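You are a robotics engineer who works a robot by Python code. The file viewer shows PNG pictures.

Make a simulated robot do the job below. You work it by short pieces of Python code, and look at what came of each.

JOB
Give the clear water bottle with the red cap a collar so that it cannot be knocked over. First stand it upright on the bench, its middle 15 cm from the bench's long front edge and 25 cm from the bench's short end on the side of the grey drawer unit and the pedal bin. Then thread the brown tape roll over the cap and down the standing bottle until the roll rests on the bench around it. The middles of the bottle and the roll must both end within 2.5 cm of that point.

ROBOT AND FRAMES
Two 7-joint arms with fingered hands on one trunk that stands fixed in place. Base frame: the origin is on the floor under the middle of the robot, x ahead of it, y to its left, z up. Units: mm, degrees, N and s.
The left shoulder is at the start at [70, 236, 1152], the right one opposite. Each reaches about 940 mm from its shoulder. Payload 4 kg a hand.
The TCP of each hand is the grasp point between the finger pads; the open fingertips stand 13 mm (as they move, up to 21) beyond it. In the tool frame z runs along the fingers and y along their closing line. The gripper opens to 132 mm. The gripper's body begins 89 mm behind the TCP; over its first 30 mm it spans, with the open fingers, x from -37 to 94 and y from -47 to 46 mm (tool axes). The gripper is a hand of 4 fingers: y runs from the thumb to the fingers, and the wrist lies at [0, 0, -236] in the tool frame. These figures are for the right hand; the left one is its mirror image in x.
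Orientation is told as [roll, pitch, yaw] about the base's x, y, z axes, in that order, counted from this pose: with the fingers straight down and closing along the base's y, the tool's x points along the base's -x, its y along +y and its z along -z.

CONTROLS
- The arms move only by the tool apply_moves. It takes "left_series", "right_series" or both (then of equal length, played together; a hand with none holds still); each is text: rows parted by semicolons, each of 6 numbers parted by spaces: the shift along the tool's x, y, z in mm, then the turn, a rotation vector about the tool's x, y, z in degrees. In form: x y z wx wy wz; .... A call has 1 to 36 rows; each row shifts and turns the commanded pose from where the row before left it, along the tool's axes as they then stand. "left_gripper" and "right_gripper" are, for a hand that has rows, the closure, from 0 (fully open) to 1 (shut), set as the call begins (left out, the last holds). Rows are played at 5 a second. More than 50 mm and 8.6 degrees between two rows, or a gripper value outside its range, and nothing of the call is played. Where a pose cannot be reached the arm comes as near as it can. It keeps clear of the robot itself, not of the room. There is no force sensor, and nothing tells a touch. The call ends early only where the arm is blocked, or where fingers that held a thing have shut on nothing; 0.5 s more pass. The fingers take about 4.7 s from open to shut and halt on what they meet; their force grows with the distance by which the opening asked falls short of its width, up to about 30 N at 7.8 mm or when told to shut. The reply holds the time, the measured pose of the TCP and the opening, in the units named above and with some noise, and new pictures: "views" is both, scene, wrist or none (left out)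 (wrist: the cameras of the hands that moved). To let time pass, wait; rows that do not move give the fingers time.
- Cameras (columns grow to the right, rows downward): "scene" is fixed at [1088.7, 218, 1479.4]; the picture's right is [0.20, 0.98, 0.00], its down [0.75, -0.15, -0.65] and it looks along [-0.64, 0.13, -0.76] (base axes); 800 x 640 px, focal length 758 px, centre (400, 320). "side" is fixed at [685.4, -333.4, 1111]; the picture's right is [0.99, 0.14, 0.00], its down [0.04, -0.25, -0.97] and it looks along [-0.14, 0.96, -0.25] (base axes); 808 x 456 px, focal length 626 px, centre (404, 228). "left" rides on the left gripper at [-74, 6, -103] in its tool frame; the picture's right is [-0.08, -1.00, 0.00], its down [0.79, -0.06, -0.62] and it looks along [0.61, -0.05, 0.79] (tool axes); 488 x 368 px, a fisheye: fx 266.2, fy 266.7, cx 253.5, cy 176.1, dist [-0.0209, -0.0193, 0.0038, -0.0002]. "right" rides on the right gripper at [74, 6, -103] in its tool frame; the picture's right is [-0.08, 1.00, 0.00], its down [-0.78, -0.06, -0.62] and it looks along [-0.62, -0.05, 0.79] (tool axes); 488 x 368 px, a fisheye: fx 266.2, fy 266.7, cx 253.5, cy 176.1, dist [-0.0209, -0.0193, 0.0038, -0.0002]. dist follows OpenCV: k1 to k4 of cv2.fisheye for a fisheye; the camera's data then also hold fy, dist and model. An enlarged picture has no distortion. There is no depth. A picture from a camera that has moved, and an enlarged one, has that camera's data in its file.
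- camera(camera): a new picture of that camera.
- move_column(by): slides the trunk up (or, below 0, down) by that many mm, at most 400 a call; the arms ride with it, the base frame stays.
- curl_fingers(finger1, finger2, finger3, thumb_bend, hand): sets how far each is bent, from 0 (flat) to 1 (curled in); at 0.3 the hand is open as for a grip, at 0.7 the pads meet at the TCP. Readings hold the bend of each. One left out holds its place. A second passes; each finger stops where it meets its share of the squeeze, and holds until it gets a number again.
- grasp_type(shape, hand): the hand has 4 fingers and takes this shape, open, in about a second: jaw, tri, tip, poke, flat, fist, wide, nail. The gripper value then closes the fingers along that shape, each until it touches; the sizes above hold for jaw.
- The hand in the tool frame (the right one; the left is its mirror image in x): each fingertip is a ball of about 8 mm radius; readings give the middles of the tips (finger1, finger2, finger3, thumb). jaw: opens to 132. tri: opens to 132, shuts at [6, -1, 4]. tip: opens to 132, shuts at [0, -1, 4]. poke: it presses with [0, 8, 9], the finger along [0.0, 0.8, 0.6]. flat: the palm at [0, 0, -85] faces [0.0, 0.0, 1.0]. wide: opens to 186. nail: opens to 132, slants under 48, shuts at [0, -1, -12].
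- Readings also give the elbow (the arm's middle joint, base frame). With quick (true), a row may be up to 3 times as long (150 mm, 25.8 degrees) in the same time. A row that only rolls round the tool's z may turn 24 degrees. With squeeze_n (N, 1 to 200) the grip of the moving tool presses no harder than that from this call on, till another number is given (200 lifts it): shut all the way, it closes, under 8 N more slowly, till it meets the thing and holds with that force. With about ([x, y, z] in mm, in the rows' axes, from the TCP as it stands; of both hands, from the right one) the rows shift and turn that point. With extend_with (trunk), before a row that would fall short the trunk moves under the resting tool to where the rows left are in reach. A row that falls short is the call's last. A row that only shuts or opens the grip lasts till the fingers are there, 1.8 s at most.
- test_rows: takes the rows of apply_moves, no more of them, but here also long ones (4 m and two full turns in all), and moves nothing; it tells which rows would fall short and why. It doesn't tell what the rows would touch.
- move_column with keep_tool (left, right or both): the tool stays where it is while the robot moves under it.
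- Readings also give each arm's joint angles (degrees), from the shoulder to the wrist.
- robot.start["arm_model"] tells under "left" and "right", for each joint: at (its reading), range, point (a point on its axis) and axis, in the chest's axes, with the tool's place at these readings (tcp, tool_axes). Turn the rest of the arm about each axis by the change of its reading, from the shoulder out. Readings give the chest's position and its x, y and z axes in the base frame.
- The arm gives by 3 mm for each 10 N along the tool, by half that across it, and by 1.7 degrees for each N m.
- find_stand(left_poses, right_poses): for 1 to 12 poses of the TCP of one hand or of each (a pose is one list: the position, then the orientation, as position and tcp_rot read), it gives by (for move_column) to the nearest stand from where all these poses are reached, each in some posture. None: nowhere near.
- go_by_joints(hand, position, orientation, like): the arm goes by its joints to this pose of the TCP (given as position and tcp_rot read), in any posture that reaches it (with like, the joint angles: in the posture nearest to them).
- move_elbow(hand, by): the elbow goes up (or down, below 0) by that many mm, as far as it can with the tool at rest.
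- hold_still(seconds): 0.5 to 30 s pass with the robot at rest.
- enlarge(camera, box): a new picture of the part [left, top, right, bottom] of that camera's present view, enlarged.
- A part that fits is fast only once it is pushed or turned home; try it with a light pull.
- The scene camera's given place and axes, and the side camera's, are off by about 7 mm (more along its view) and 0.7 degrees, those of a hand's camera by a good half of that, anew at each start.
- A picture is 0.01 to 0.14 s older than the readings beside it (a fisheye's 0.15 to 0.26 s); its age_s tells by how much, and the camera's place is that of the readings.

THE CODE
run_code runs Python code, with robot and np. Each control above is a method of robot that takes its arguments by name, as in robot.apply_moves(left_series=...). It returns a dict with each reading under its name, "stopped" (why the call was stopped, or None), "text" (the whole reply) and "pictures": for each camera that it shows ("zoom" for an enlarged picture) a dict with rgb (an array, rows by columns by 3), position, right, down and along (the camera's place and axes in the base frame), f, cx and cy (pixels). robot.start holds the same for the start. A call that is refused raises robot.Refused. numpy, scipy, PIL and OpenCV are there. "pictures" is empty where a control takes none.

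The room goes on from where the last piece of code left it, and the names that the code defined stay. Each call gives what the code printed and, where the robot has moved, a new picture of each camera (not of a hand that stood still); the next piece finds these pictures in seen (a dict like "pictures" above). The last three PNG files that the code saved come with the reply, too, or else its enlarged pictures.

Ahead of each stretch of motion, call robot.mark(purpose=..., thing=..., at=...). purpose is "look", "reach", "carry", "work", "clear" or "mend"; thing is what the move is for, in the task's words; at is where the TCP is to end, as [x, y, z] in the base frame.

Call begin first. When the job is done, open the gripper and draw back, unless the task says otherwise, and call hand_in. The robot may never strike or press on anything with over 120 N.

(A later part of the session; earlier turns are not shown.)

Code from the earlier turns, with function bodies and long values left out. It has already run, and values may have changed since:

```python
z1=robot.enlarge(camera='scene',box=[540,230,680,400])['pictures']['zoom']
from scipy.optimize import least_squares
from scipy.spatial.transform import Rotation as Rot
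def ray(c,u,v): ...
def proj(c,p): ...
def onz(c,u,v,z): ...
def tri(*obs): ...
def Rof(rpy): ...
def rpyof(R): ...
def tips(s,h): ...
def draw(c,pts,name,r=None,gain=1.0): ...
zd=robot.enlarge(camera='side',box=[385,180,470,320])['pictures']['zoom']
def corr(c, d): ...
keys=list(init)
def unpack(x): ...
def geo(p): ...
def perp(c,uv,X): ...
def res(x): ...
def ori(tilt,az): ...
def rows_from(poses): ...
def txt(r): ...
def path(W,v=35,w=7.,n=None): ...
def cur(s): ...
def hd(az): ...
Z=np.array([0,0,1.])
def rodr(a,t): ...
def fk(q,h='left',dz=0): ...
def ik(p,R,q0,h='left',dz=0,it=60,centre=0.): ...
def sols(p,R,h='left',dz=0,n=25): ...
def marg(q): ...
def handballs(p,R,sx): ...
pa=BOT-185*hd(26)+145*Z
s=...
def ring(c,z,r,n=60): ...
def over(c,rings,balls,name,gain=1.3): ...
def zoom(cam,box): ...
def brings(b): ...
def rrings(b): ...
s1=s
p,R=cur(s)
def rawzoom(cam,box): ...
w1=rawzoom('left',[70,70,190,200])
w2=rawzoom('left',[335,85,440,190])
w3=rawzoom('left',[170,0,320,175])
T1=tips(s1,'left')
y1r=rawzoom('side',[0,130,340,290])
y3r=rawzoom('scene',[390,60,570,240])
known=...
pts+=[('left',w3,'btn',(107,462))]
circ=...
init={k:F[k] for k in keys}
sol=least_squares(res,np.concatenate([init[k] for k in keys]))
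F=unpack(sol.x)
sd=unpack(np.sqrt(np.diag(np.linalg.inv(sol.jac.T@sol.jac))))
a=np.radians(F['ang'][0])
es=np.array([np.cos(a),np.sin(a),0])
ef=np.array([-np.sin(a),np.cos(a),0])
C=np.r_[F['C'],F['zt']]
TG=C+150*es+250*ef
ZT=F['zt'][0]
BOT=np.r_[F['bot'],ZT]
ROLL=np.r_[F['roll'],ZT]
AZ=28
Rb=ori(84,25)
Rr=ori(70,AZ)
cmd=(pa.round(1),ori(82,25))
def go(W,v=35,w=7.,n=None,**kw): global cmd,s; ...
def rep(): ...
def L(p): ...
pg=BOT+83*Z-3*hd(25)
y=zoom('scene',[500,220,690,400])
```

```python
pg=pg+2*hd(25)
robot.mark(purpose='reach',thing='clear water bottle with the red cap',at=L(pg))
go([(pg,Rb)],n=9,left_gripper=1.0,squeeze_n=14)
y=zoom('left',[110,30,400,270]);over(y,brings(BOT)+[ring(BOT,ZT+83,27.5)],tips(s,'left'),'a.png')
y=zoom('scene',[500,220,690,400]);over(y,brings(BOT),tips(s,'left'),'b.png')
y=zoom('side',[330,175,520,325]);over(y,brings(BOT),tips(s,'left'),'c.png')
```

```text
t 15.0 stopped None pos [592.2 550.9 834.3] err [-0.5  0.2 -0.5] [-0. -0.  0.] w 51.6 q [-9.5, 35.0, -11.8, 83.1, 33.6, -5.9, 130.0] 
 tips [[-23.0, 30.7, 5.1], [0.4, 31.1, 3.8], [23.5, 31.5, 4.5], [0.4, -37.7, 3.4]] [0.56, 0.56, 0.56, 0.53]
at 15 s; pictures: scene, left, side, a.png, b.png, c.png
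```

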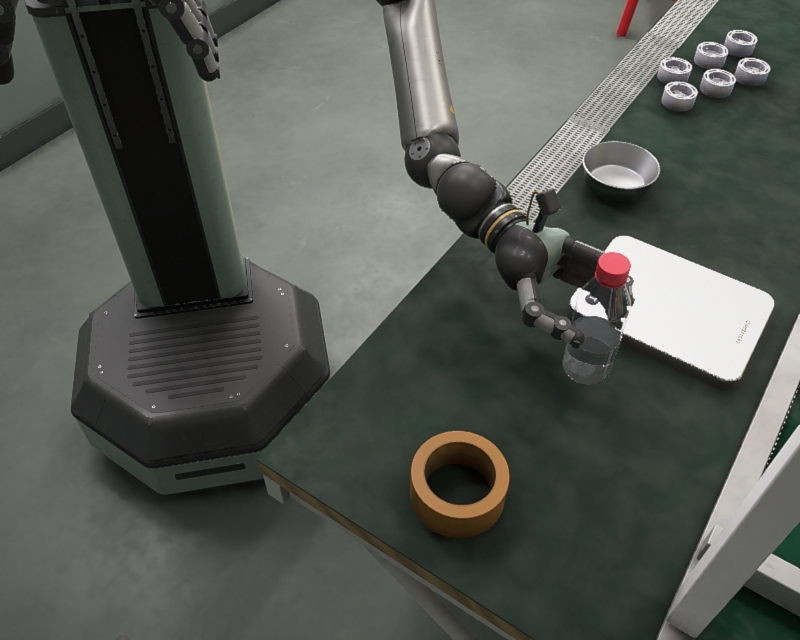

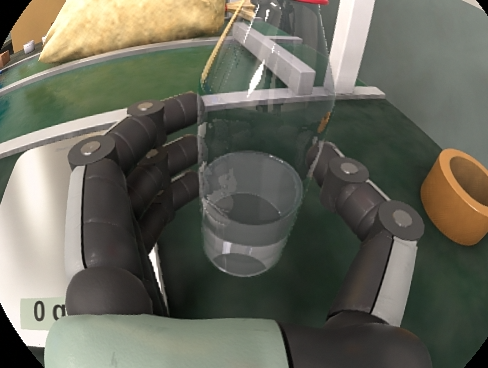

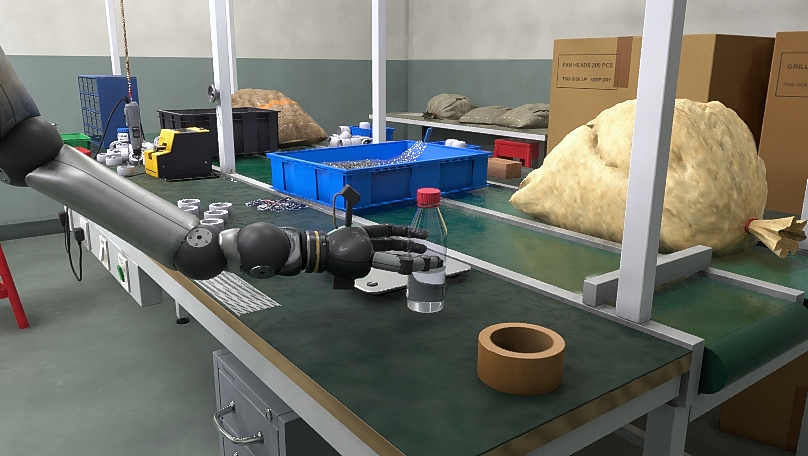

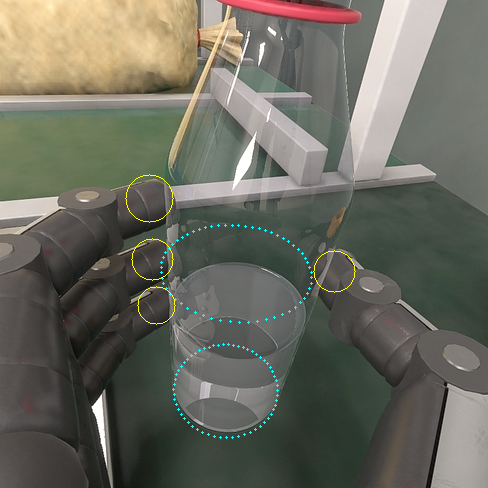

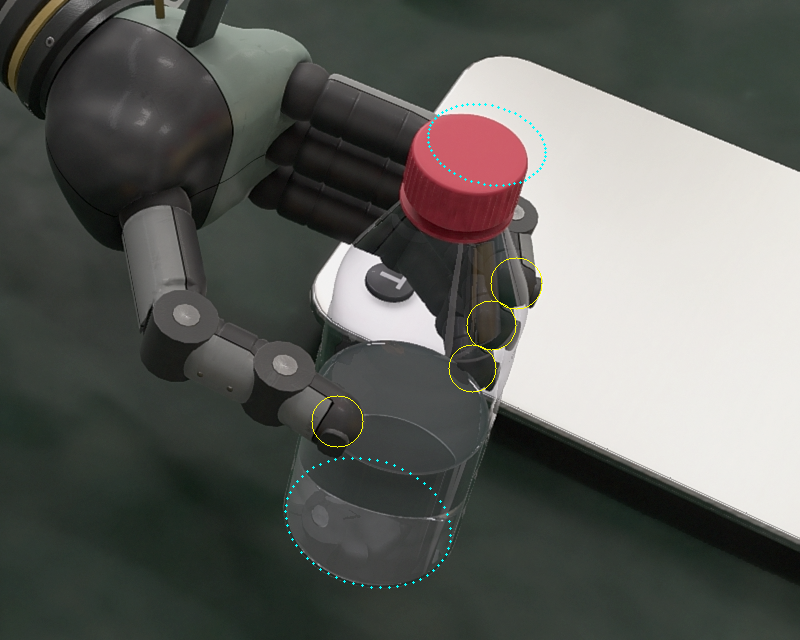

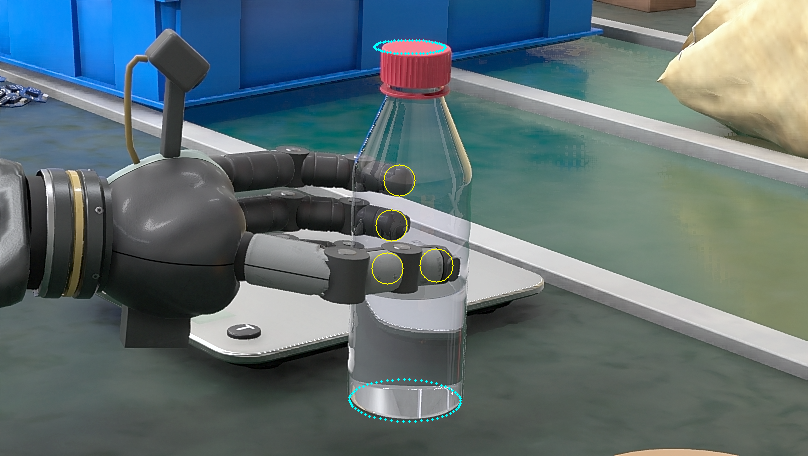

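```python
ys=zoom('scene',[500,220,690,400]);yd=zoom('side',[330,175,520,325])
cap0=tri((corr(z1,F['scene']),434,114),(corr(zd,F['side']),402,35))[0]
cap1=tri((ys,470,154),(yd,416,49))[0]
print(cap0,cap1)
base=BOT+np.array([0.3,-0.8,0])
ax=BOT+179*Z+(cap1-cap0)-base;ax/=np.linalg.norm(ax)
Rc=Rot.from_rotvec(np.cross(ax,Z));print(Rc.as_rotvec(degrees=True))
Rp=Rc.as_matrix()@Rb;pp=TG+Rc.apply(pg-(base+1.0*Z));print(pp)
robot.mark(purpose='carry',thing='clear water bottle with the red cap',at=L(pp))
go([(pg+25*Z+0.12*(pp-pg),Rb),(pp+28*Z+0.12*(pg-pp),Rp),(pp+8*Z,Rp)],v=18)
ys=zoom('scene',[390,220,580,400]);over(ys,brings(TG+8*Z),tips(s,'left'),'b.png')
yd=zoom('side',[310,195,500,355]);over(yd,brings(TG+8*Z),tips(s,'left'),'c.png')
```

```text
[593.6 551.1 930.4] [597.4 544.6 931.2]
[-1.81512898 -1.11455288  0.        ]
[573.36507649 438.0264687  833.75490744]
t 17.3 stopped None pos [573.9 438.4 841.3] err [ 0.5  0.4 -0.5] [0.2 0.  0.1] w 51.2 q [-12.0, 27.2, -18.6, 94.2, 43.8, -9.3, 118.6] 
 tips [[-23.0, 30.7, 5.1], [0.4, 31.1, 3.8], [23.5, 31.5, 4.5], [0.4, -37.7, 3.4]] [0.57, 0.56, 0.56, 0.53]
at 17 s; pictures: scene, left, side, b.png, c.png
```

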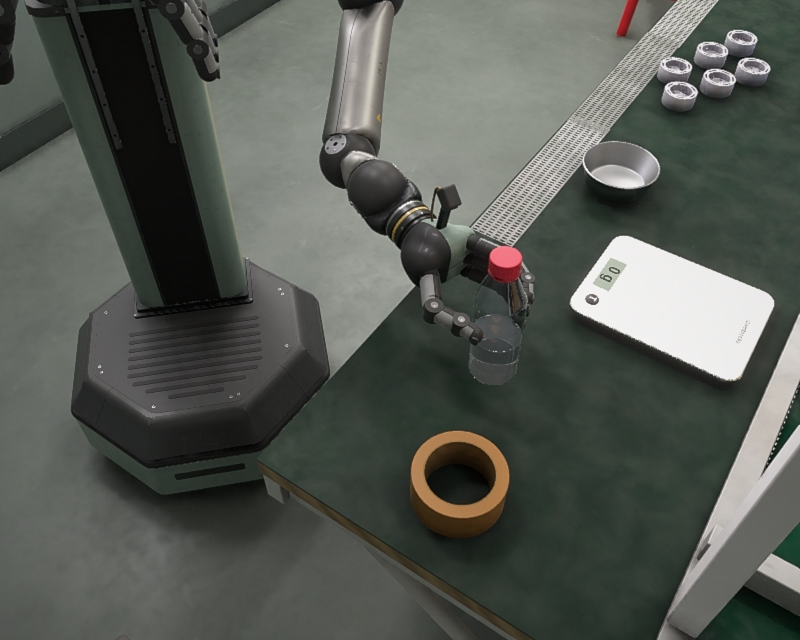

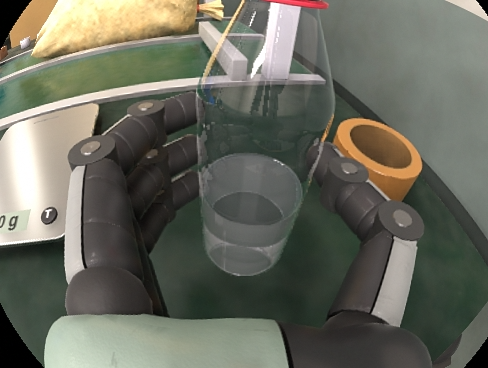

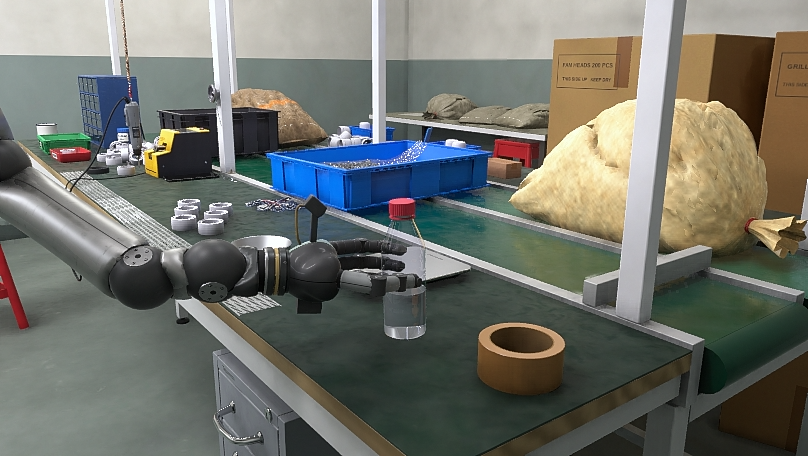

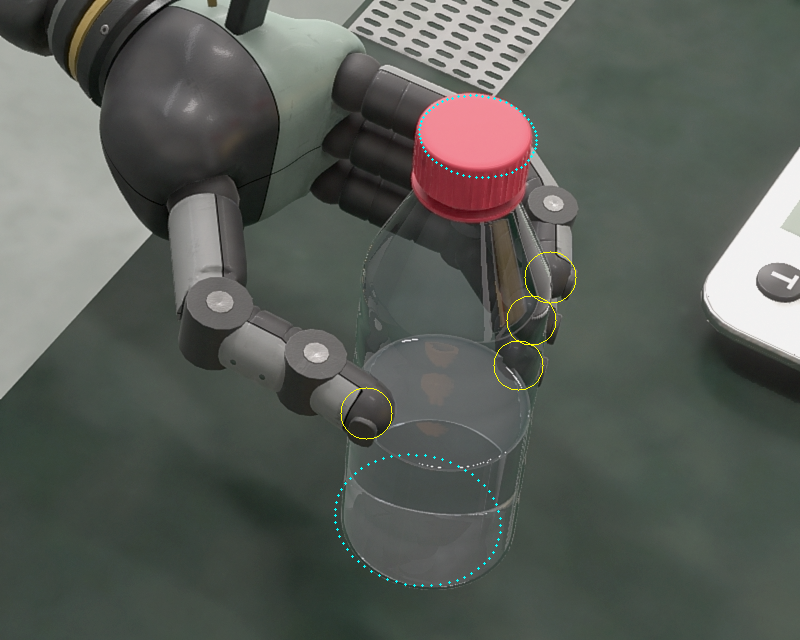

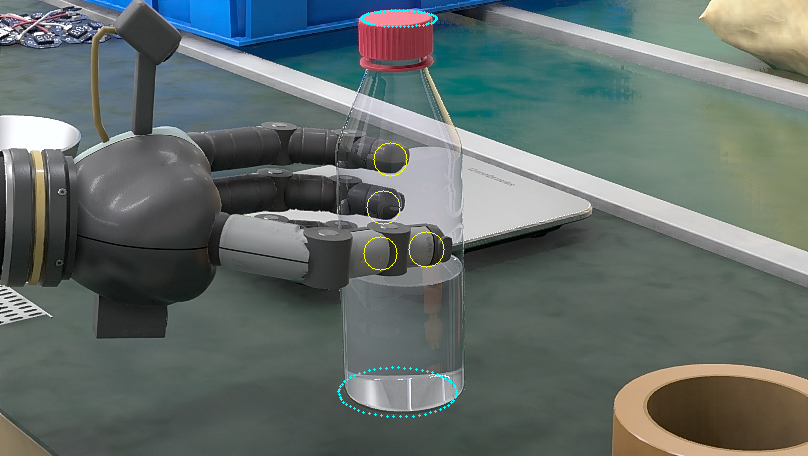

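```python
Rc2=Rot.from_rotvec(1.2*hd(115),degrees=True)   # base swings back toward the hand
print(Rc2.apply([0,0,-83]))
Rp2=Rc2.as_matrix()@Rp;pp2=pp+np.array([-1,-1,-0.8])
robot.mark(purpose='carry',thing='clear water bottle with the red cap',at=L(pp2))
go([(pp2,Rp2)],n=4)
pb=pp2-62*hd(25)
robot.mark(purpose='clear',thing='clear water bottle with the red cap',at=L(pb))
ps=path([cmd,cmd,],n=1)+path([cmd,(pb,ori(81,26))],n=4)[1:]
s=robot.apply_moves(left_series=txt(rows_from(ps)),left_gripper=0.0);cmd=ps[-1];rep()
pr0=ROLL+50*Z-85*hd(AZ)
robot.mark(purpose='reach',thing='brown tape roll',at=L(ROLL+37*Z))
go([(TG-64*hd(AZ)-70*hd(AZ+90)+76*Z,ori(76,27)),(TG-48*hd(AZ)-128*hd(AZ+90)+63*Z,ori(72,AZ)),(pr0,Rr)],v=28)
ys=zoom('scene',[390,220,580,400]);over(ys,brings(TG),tips(s,'left'),'b.png')
yd=zoom('side',[300,195,580,405]);over(yd,brings(TG)+rrings(ROLL),tips(s,'left'),'c.png')
yl=zoom('left',[130,10,380,230]);over(yl,rrings(ROLL),tips(s,'left'),'a.png')
```

```text
[ -1.57536309  -0.73460387 -82.98179673]
t 18.4 stopped None pos [573.7 436.7 834.2] err [ 1.3 -0.3  1.2] [-0.1 -0.  -0. ] w 51.2 q [-11.9, 26.7, -18.5, 93.7, 43.0, -10.0, 118.9] 
 tips [[-23.0, 30.7, 5.1], [0.4, 31.1, 3.8], [23.5, 31.5, 4.5], [0.4, -37.7, 3.4]] [0.57, 0.56, 0.56, 0.53]
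t 21.8 stopped None pos [516.3 409.5 831.8] err [ 0.1 -1.3 -1.2] [-0.2  0.1 -0.1] w 131.9 q [-19.9, 26.6, -20.8, 102.5, 49.0, -11.5, 113.1] 
 tips [[-22.3, 74.0, 5.3], [0.7, 74.1, 5.1], [22.9, 73.3, 4.5], [0.2, -76.1, 3.7]] [0.3, 0.3, 0.3, 0.28]
t 24.2 stopped None pos [652.6 317.3 800.7] err [-0.5 -0.1 -1.1] [ 0.1 -0.2  0.1] w 131.9 q [4.4, 9.7, -24.3, 83.7, 46.8, -23.6, 102.5] 
 tips [[-22.3, 74.0, 5.3], [0.7, 74.1, 5.1], [22.9, 73.3, 4.5], [0.2, -76.1, 3.7]] [0.3, 0.3, 0.3, 0.28]
at 24 s; pictures: scene, left, side, b.png, c.png, a.png
```

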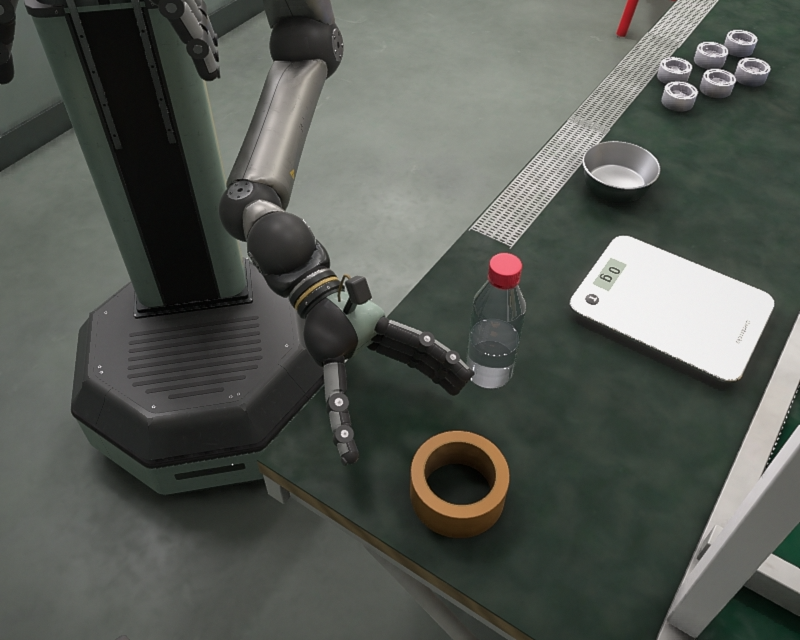

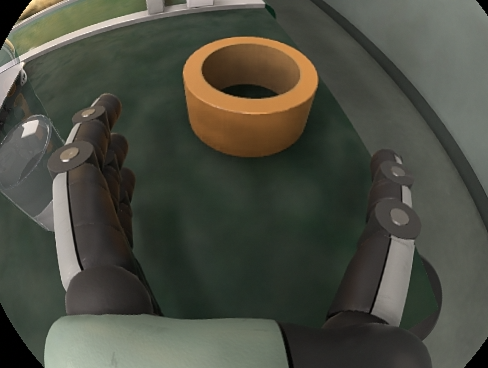

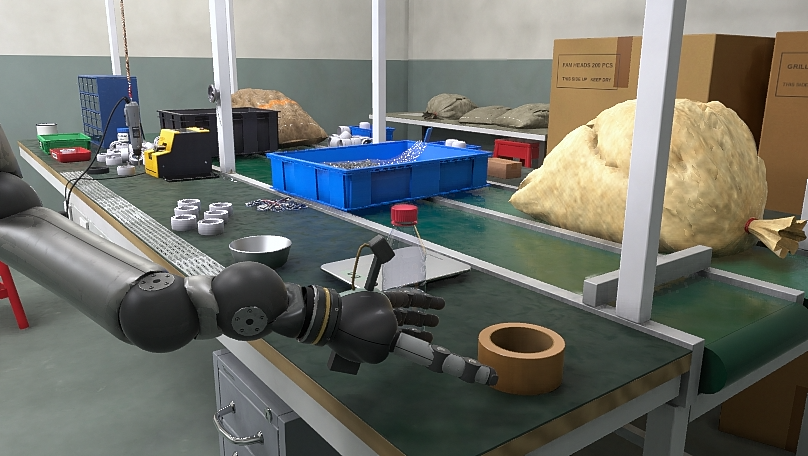

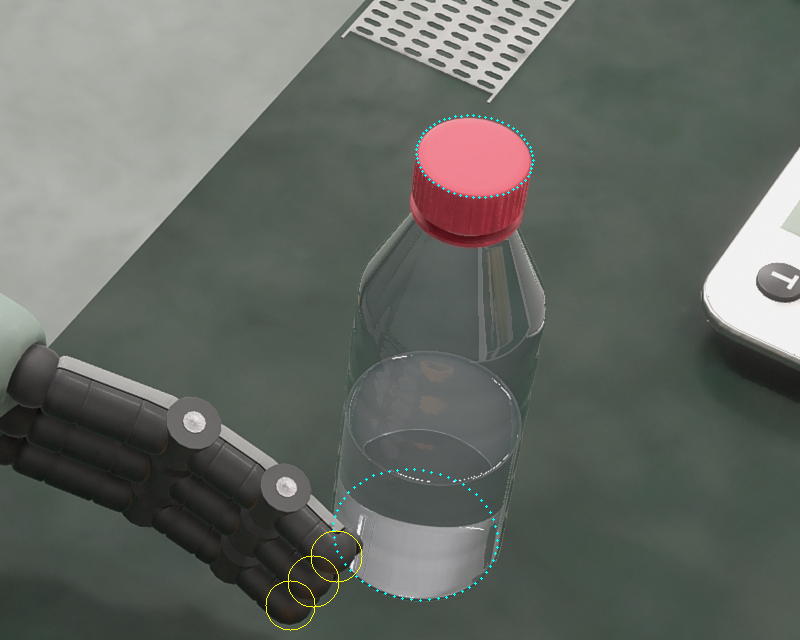

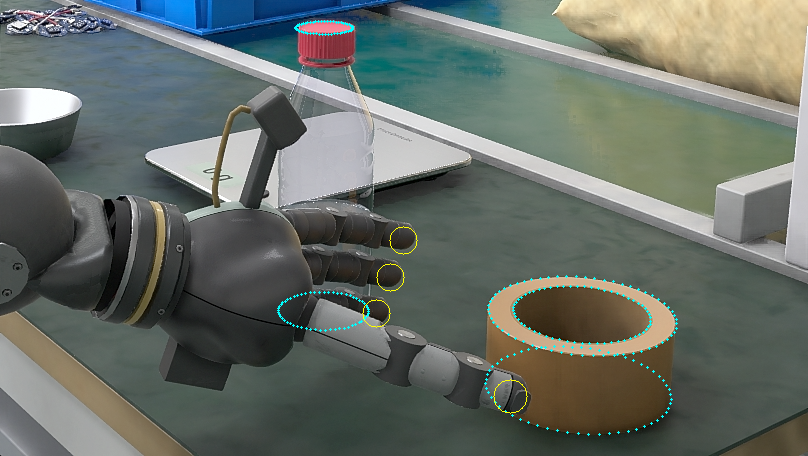

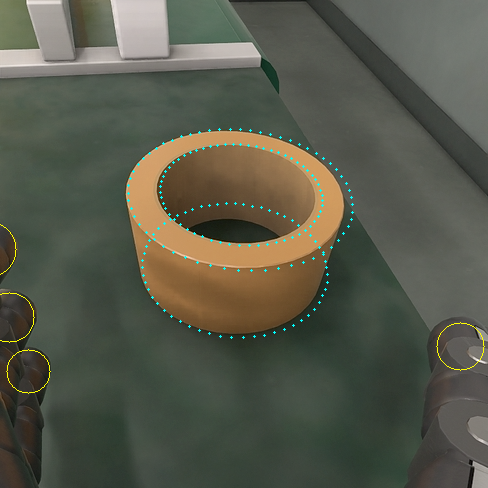

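```python
pr=ROLL+35*Z+1.0*hd(AZ)+2.0*hd(AZ+90)
robot.mark(purpose='reach',thing='brown tape roll',at=L(pr))
go([(pr,Rr)],v=22)
s=robot.curl_fingers(hand='left',finger2=0.47,finger3=0.47,thumb_bend=0.47);rep()
ys=zoom('scene',[350,380,570,555]);over(ys,rrings(ROLL),tips(s,'left'),'b.png')
yd=zoom('side',[370,260,620,420]);over(yd,rrings(ROLL),tips(s,'left'),'c.png')
yl=zoom('left',[90,40,410,310]);over(yl,rrings(ROLL),tips(s,'left'),'a.png')
```

```text
t 25.8 stopped None pos [729.1 357.8 787.6] err [ 1.  -1.7  0.8] [ 0.1 -0.3  0.1] w 131.9 q [16.6, 9.4, -20.4, 64.7, 37.2, -19.4, 110.2] 
 tips [[-22.3, 74.0, 5.3], [0.7, 74.1, 5.1], [22.9, 73.3, 4.5], [0.2, -76.1, 3.7]] [0.3, 0.3, 0.3, 0.28]
t 27.1 stopped None pos [728.6 357.6 787.3] err [ 0.5 -1.9  0.5] [ 0.1 -0.2 -0.1] w 137.8 q [16.5, 9.5, -20.4, 64.8, 37.1, -19.5, 110.2] 
 tips [[-22.3, 74.0, 5.3], [-0.6, 60.7, 6.5], [23.4, 62.9, 7.2], [0.3, -76.5, 1.9]] [0.3, 0.38, 0.36, 0.32]
at 27 s; pictures: scene, left, side, b.png, c.png, a.png
```

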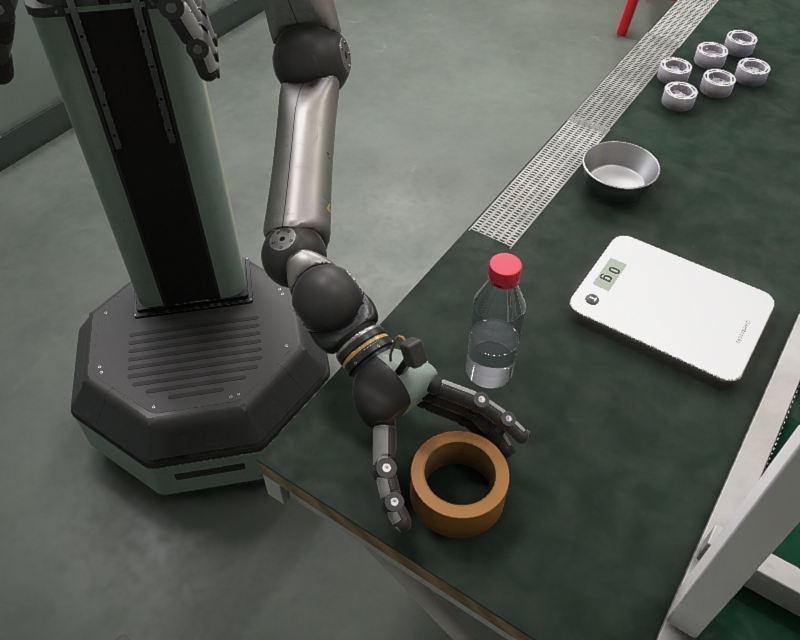

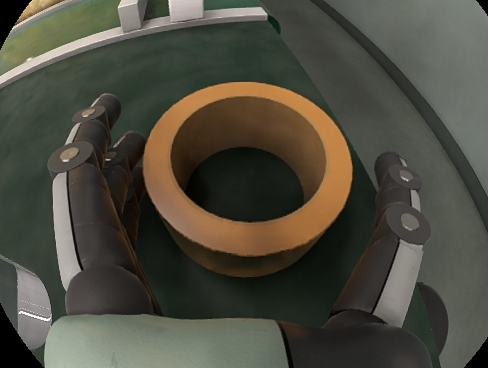

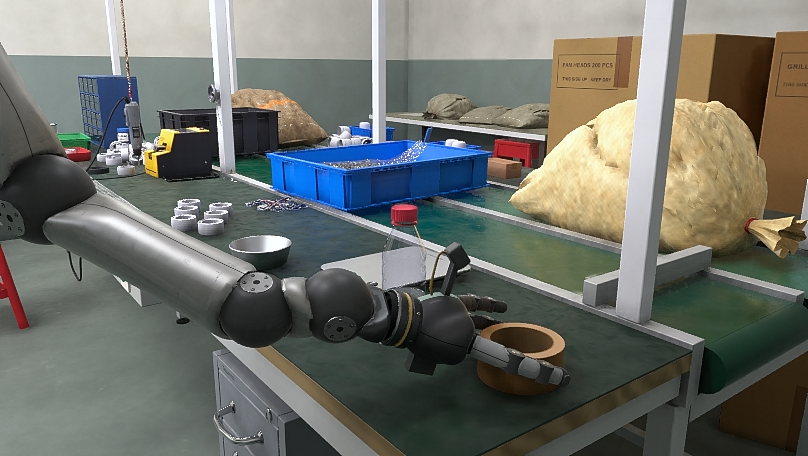

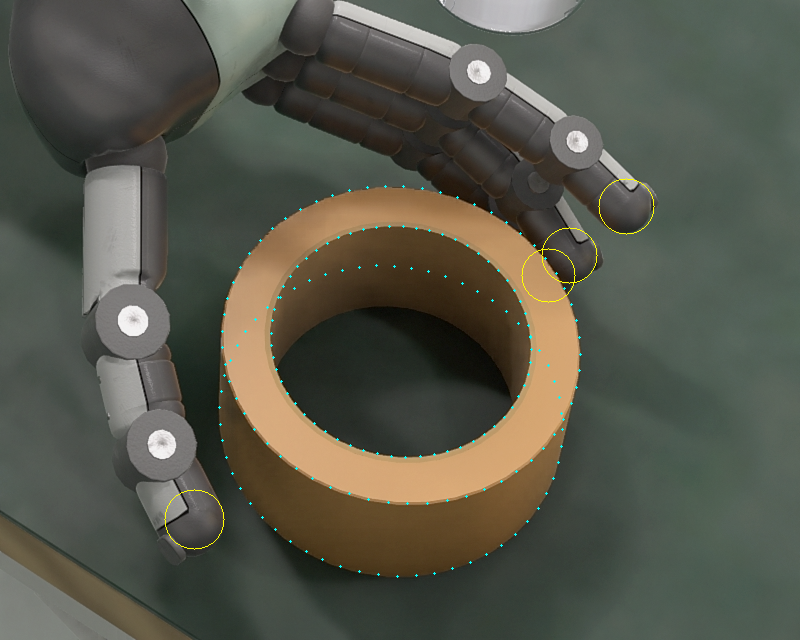

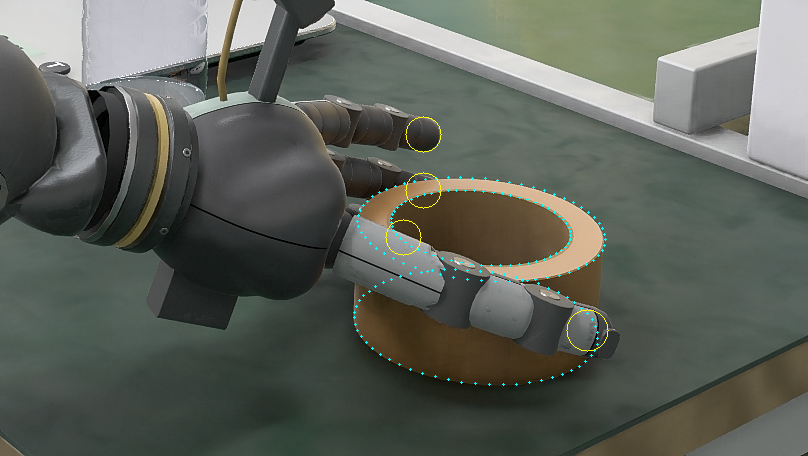

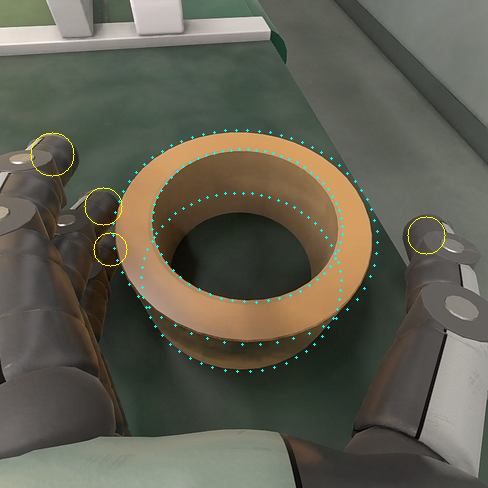

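```python
print(s['text'])
s=robot.hold_still(seconds=0.5);rep()
ys=zoom('scene',[350,420,470,545]);over(ys,[],tips(s,'left'),'b.png',1.6)
yd=zoom('side',[460,320,600,410]);over(yd,[],tips(s,'left'),'c.png',1.6)
yl=zoom('left',[300,120,460,330]);over(yl,[],tips(s,'left'),'a.png',1.6)
```

```text
time: 27.1
left_position: [728.6, 357.6, 787.3]
left_tcp_rot: [0.0, -70.2, 27.9]
left_width: 137.8
left_shape: fingers
left_bend: [0.3, 0.38, 0.36, 0.32]
left_fingertips: [[-22.3, 74.0, 5.3], [-0.6, 60.7, 6.5], [23.4, 62.9, 7.2], [0.3, -76.5, 1.9]]
left_joint angles: [16.5, 9.5, -20.4, 64.8, 37.1, -19.5, 110.2]
left_elbow: [198.6, 279.3, 959.4]
right_position: [549.8, 106.2, 1179.5]
right_tcp_rot: [-0.1, 0.1, 0.2]
right_width: 132.1
right_shape: jaw
right_bend: [0.3, 0.3, 0.3, 0.3]
right_fingertips: [[23.0, 74.1, 5.6], [-0.3, 74.1, 5.5], [-22.9, 74.5, 4.8], [0.3, -74.9, 4.2]]
right_joint angles: [127.2, -17.3, -115.9, 53.8, -83.7, 49.9, 65.4]
right_elbow: [336.0, -105.2, 1465.8]
trunk travel left (down, up): [-761.0, 179.0]
chest position: [4.8, 3.0, 1280.4]
chest axes: [[1.0, 0.0, -0.0036], [0.0, 1.0, -0.0013], [0.0036, 0.0013, 1.0]]
t 27.6 stopped None pos [729.8 358.6 786.2] err [ 1.7 -0.9 -0.6] [ 0.1 -0.2  0. ] w 129.9 q [16.5, 9.5, -20.4, 64.8, 37.1, -19.5, 110.2] 
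 tips [[-22.3, 74.0, 5.3], [-0.2, 55.7, 6.5], [22.8, 57.6, 7.3], [0.2, -69.4, 4.2]] [0.3, 0.41, 0.39, 0.34]
at 28 s; pictures: scene, left, side, b.png, c.png, a.png
```

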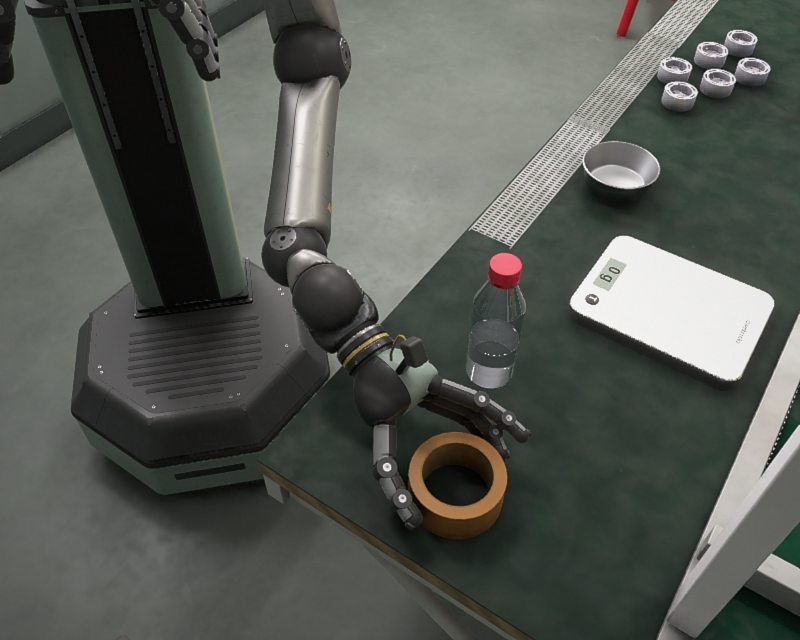

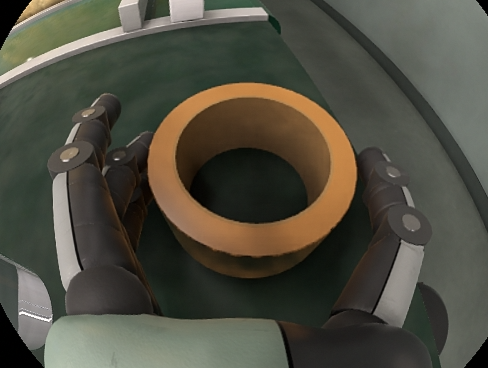

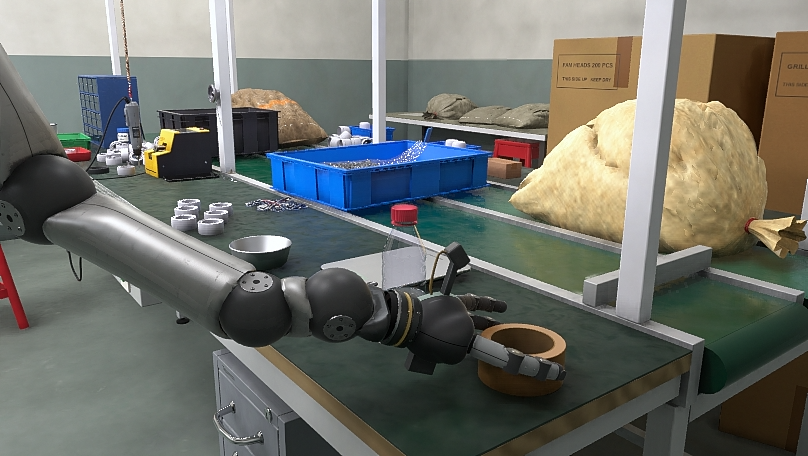

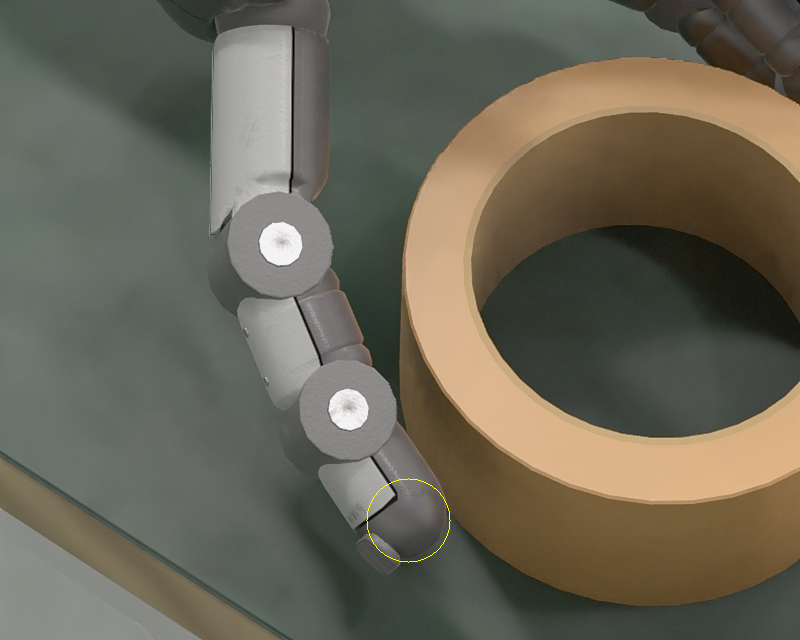

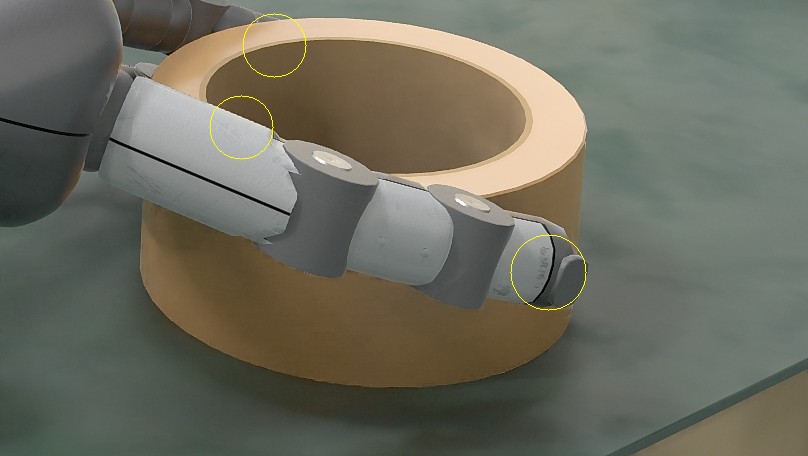

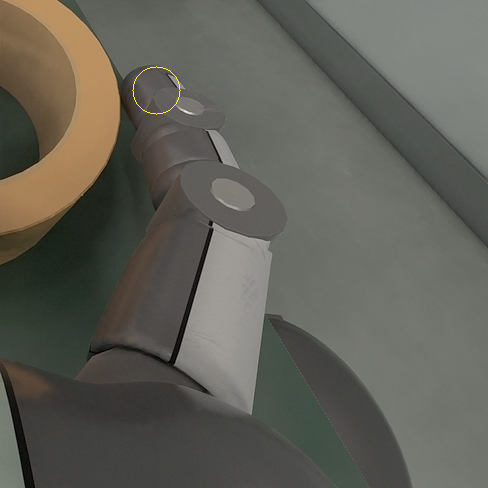

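```python
s=robot.hold_still(seconds=1.0);rep()
ys=zoom('scene',[350,380,570,555]);over(ys,rrings(ROLL),tips(s,'left'),'b.png')
yd=zoom('side',[440,290,600,410]);over(yd,rrings(ROLL),tips(s,'left'),'c.png')
yl=zoom('left',[90,40,410,310]);over(yl,rrings(ROLL),tips(s,'left'),'a.png')
```

```text
t 28.9 stopped None pos [729.9 358.2 786.7] err [ 1.8 -1.3 -0.1] [ 0.2 -0.1 -0.1] w 119.4 q [16.4, 9.5, -20.5, 64.9, 37.1, -19.6, 110.1] 
 tips [[-22.3, 74.0, 5.3], [0.1, 51.7, 5.4], [23.5, 50.6, 5.8], [-0.6, -57.0, 4.5]] [0.3, 0.43, 0.44, 0.39]
at 29 s; pictures: scene, left, side, b.png, c.png, a.png
```

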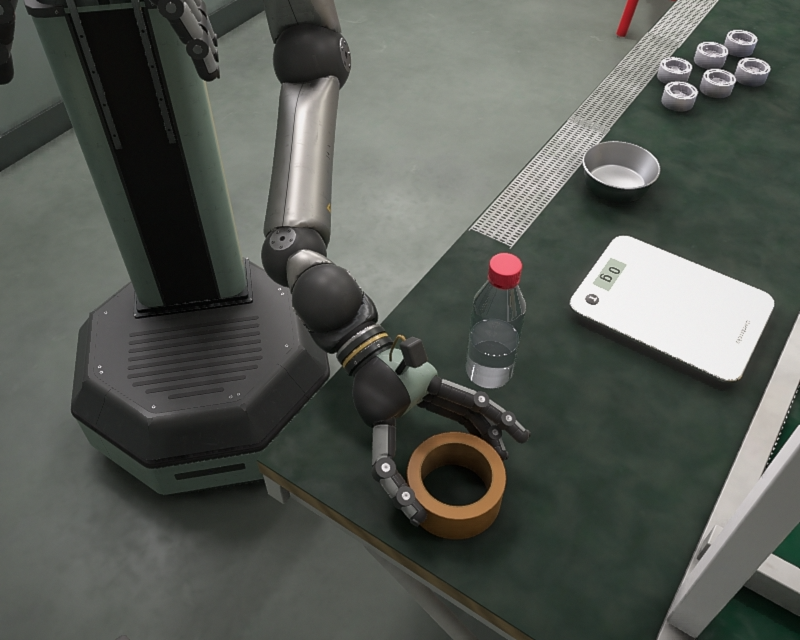

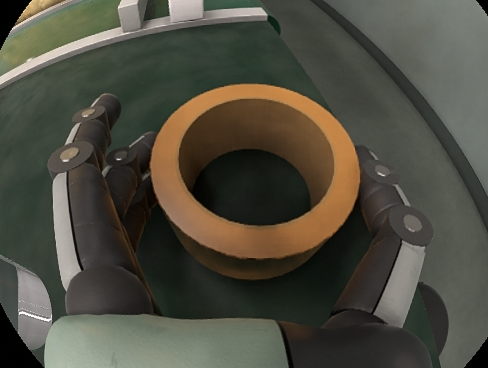

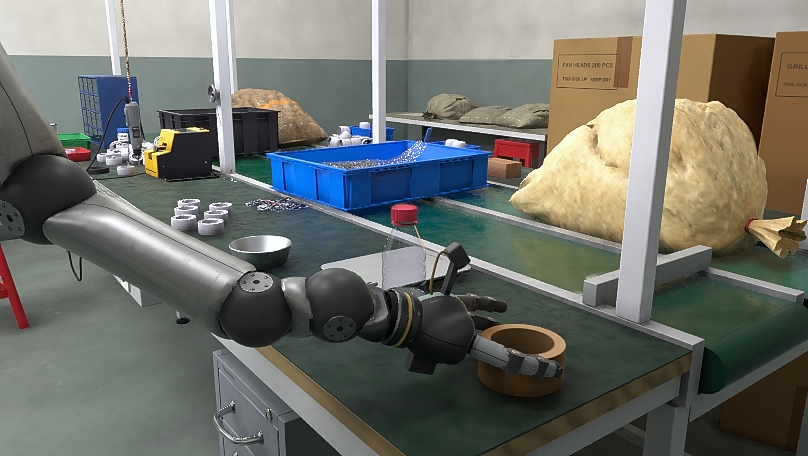

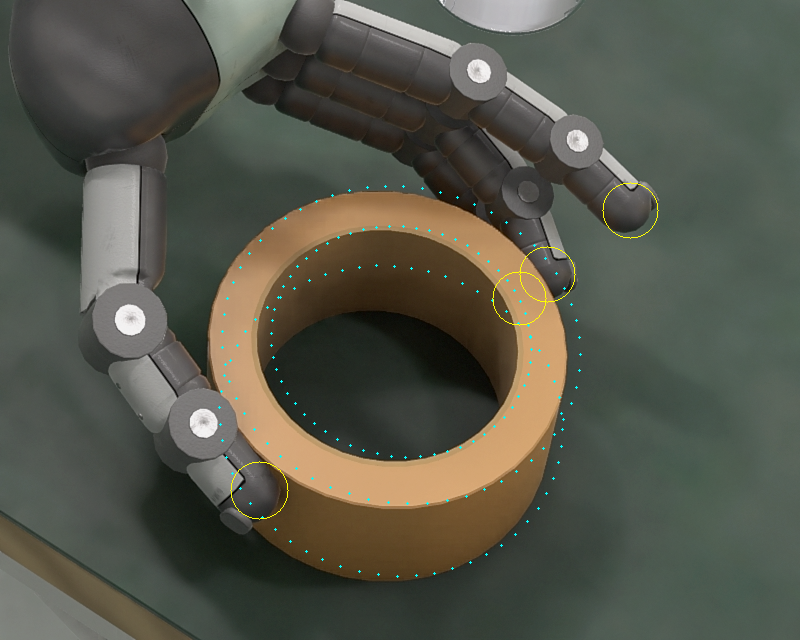

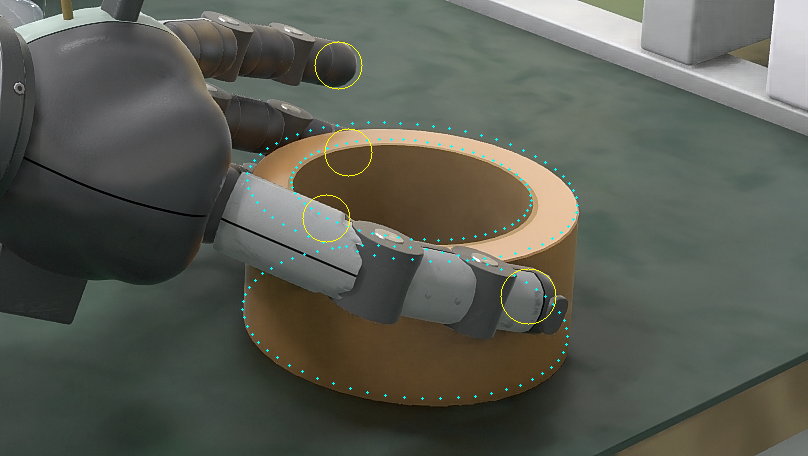

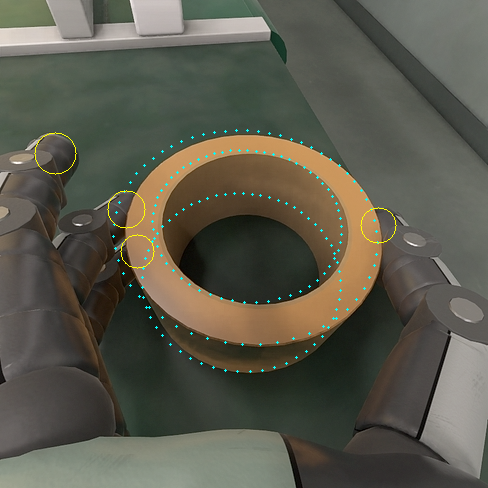

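```python
yl0=yl
ROLL1=ROLL+onz(ys,388,349,ZT+43.5)-onz(ys,401,344.5,ZT+43.5);print(ROLL1)
off=pr-ROLL1;print(off)
robot.mark(purpose='carry',thing='brown tape roll',at=L(TG+off))
go([(pr+40*Z-6*hd(AZ),Rr)],n=5)
R2=ROLL1+40*Z-6*hd(AZ)
ys=zoom('scene',[350,360,570,535]);over(ys,rrings(R2),tips(s,'left'),'b.png')
yd=zoom('side',[440,260,600,380]);over(yd,rrings(R2),tips(s,'left'),'c.png')
yl=zoom('left',[90,40,410,310]);over(yl,rrings(R2),tips(s,'left'),'a.png')
```

```text
[728.80343259 353.37614904 751.84697708]
[-0.72875319  6.14050195 35.        ]
t 30.4 stopped None pos [720.9 354.4 827.2] err [-1.9 -2.3  0.4] [-0.   0.1  0. ] w 118.6 q [13.8, 10.8, -19.7, 75.6, 38.6, -26.2, 105.2] 
 tips [[-22.3, 74.0, 5.3], [0.3, 53.5, 6.5], [22.5, 52.2, 5.4], [0.4, -57.3, 4.0]] [0.3, 0.42, 0.43, 0.39]
at 30 s; pictures: scene, left, side, b.png, c.png, a.png
```

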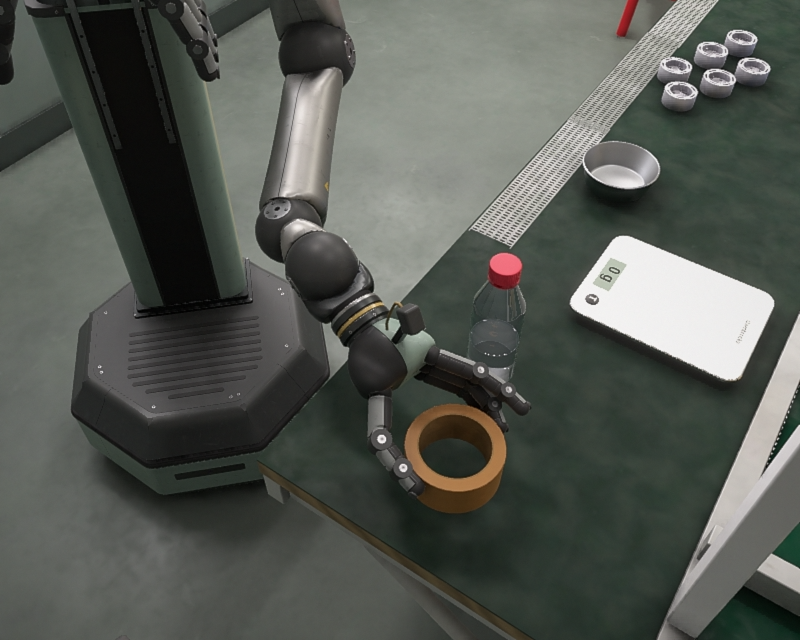

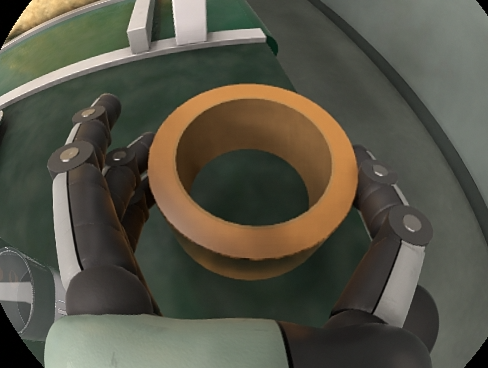

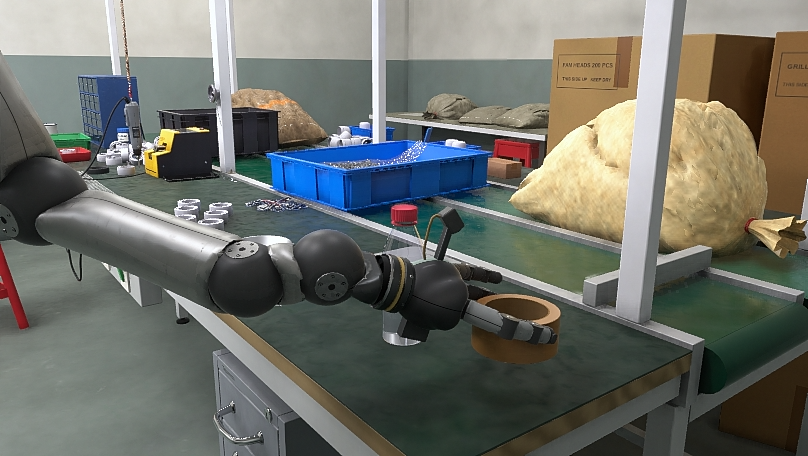

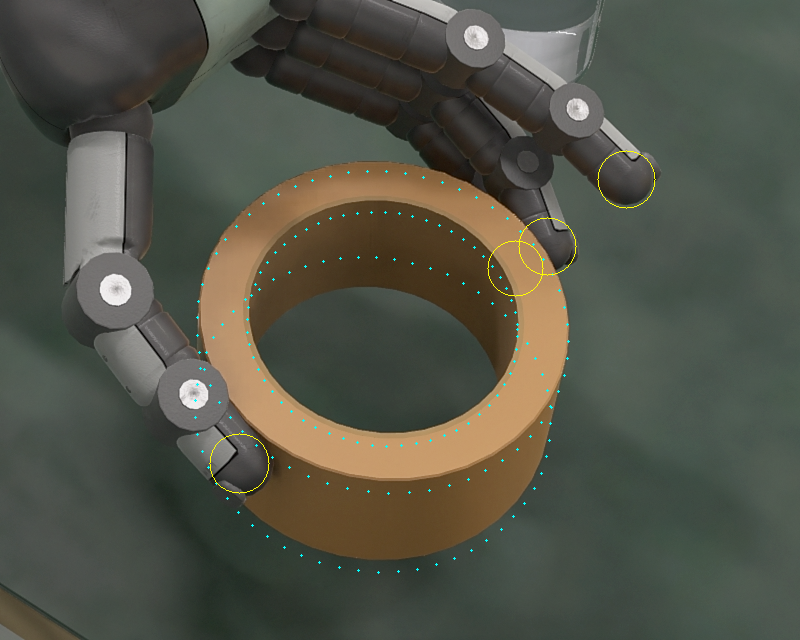

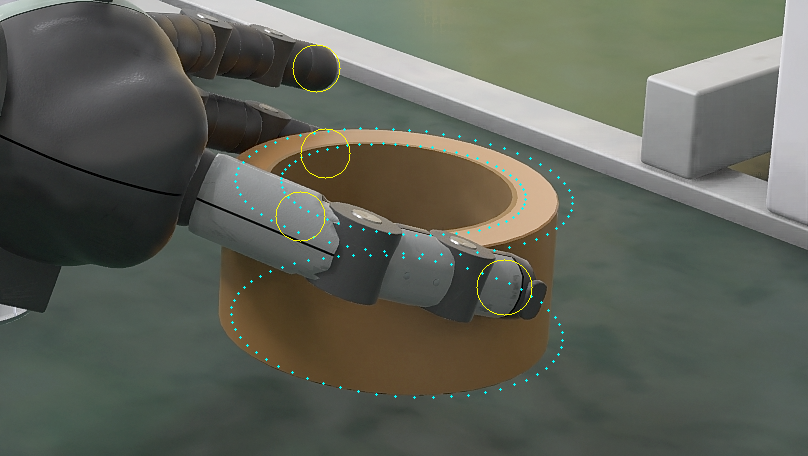

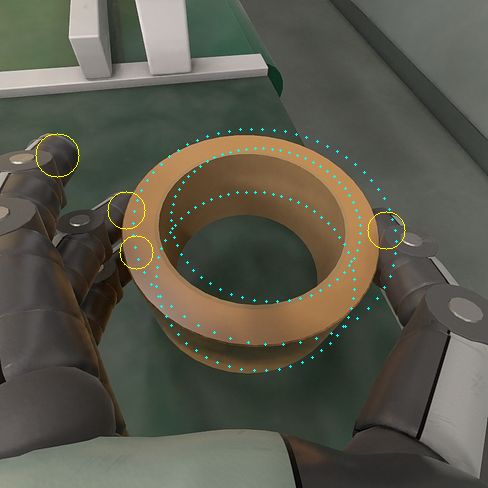

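```python
off=np.array([0.8,4.0,35.])
n_=hd(AZ+90);h_=hd(AZ)
W=[(TG+off+50*h_-132*n_+150*Z,Rr),(TG+off+25*h_-100*n_+203*Z,Rr),(TG+off+6*h_-35*n_+208*Z,Rr),(TG+off+194*Z,Rr)]
t=robot.test_rows(left_series=txt(rows_from(path([cmd]+W,24))))['text'];print(t)
if t.startswith('every row'):
    go(W,v=24)
    R2=TG+194*Z
    ys=zoom('scene',[395,160,615,400]);over(ys,rrings(R2)+brings(TG),[],'b.png')
    yd=zoom('side',[320,130,490,250]);over(yd,rrings(R2)+brings(TG),[],'c.png')
    yl=zoom('left',[90,40,410,310]);over(yl,brings(TG),[],'a.png')
```

```text
every row is in reach
left fingertips at the last pose, as now bent (base frame): [[554.0, 510.0, 1000.0], [557.0, 489.0, 979.0], [550.0, 483.0, 957.0], [607.0, 391.0, 979.0]]
t 33.8 stopped None pos [580.1 439.1 980.4] err [ 3.1  0.  -0.4] [-0.   0.1 -0. ] w 118.2 q [-9.1, 27.4, -6.4, 122.0, 37.9, -50.2, 100.1] 
 tips [[-22.3, 74.0, 5.3], [0.3, 53.5, 6.5], [22.5, 52.2, 5.4], [0.4, -57.3, 4.0]] [0.3, 0.42, 0.43, 0.39]
at 34 s; pictures: scene, left, side, b.png, c.png, a.png
```

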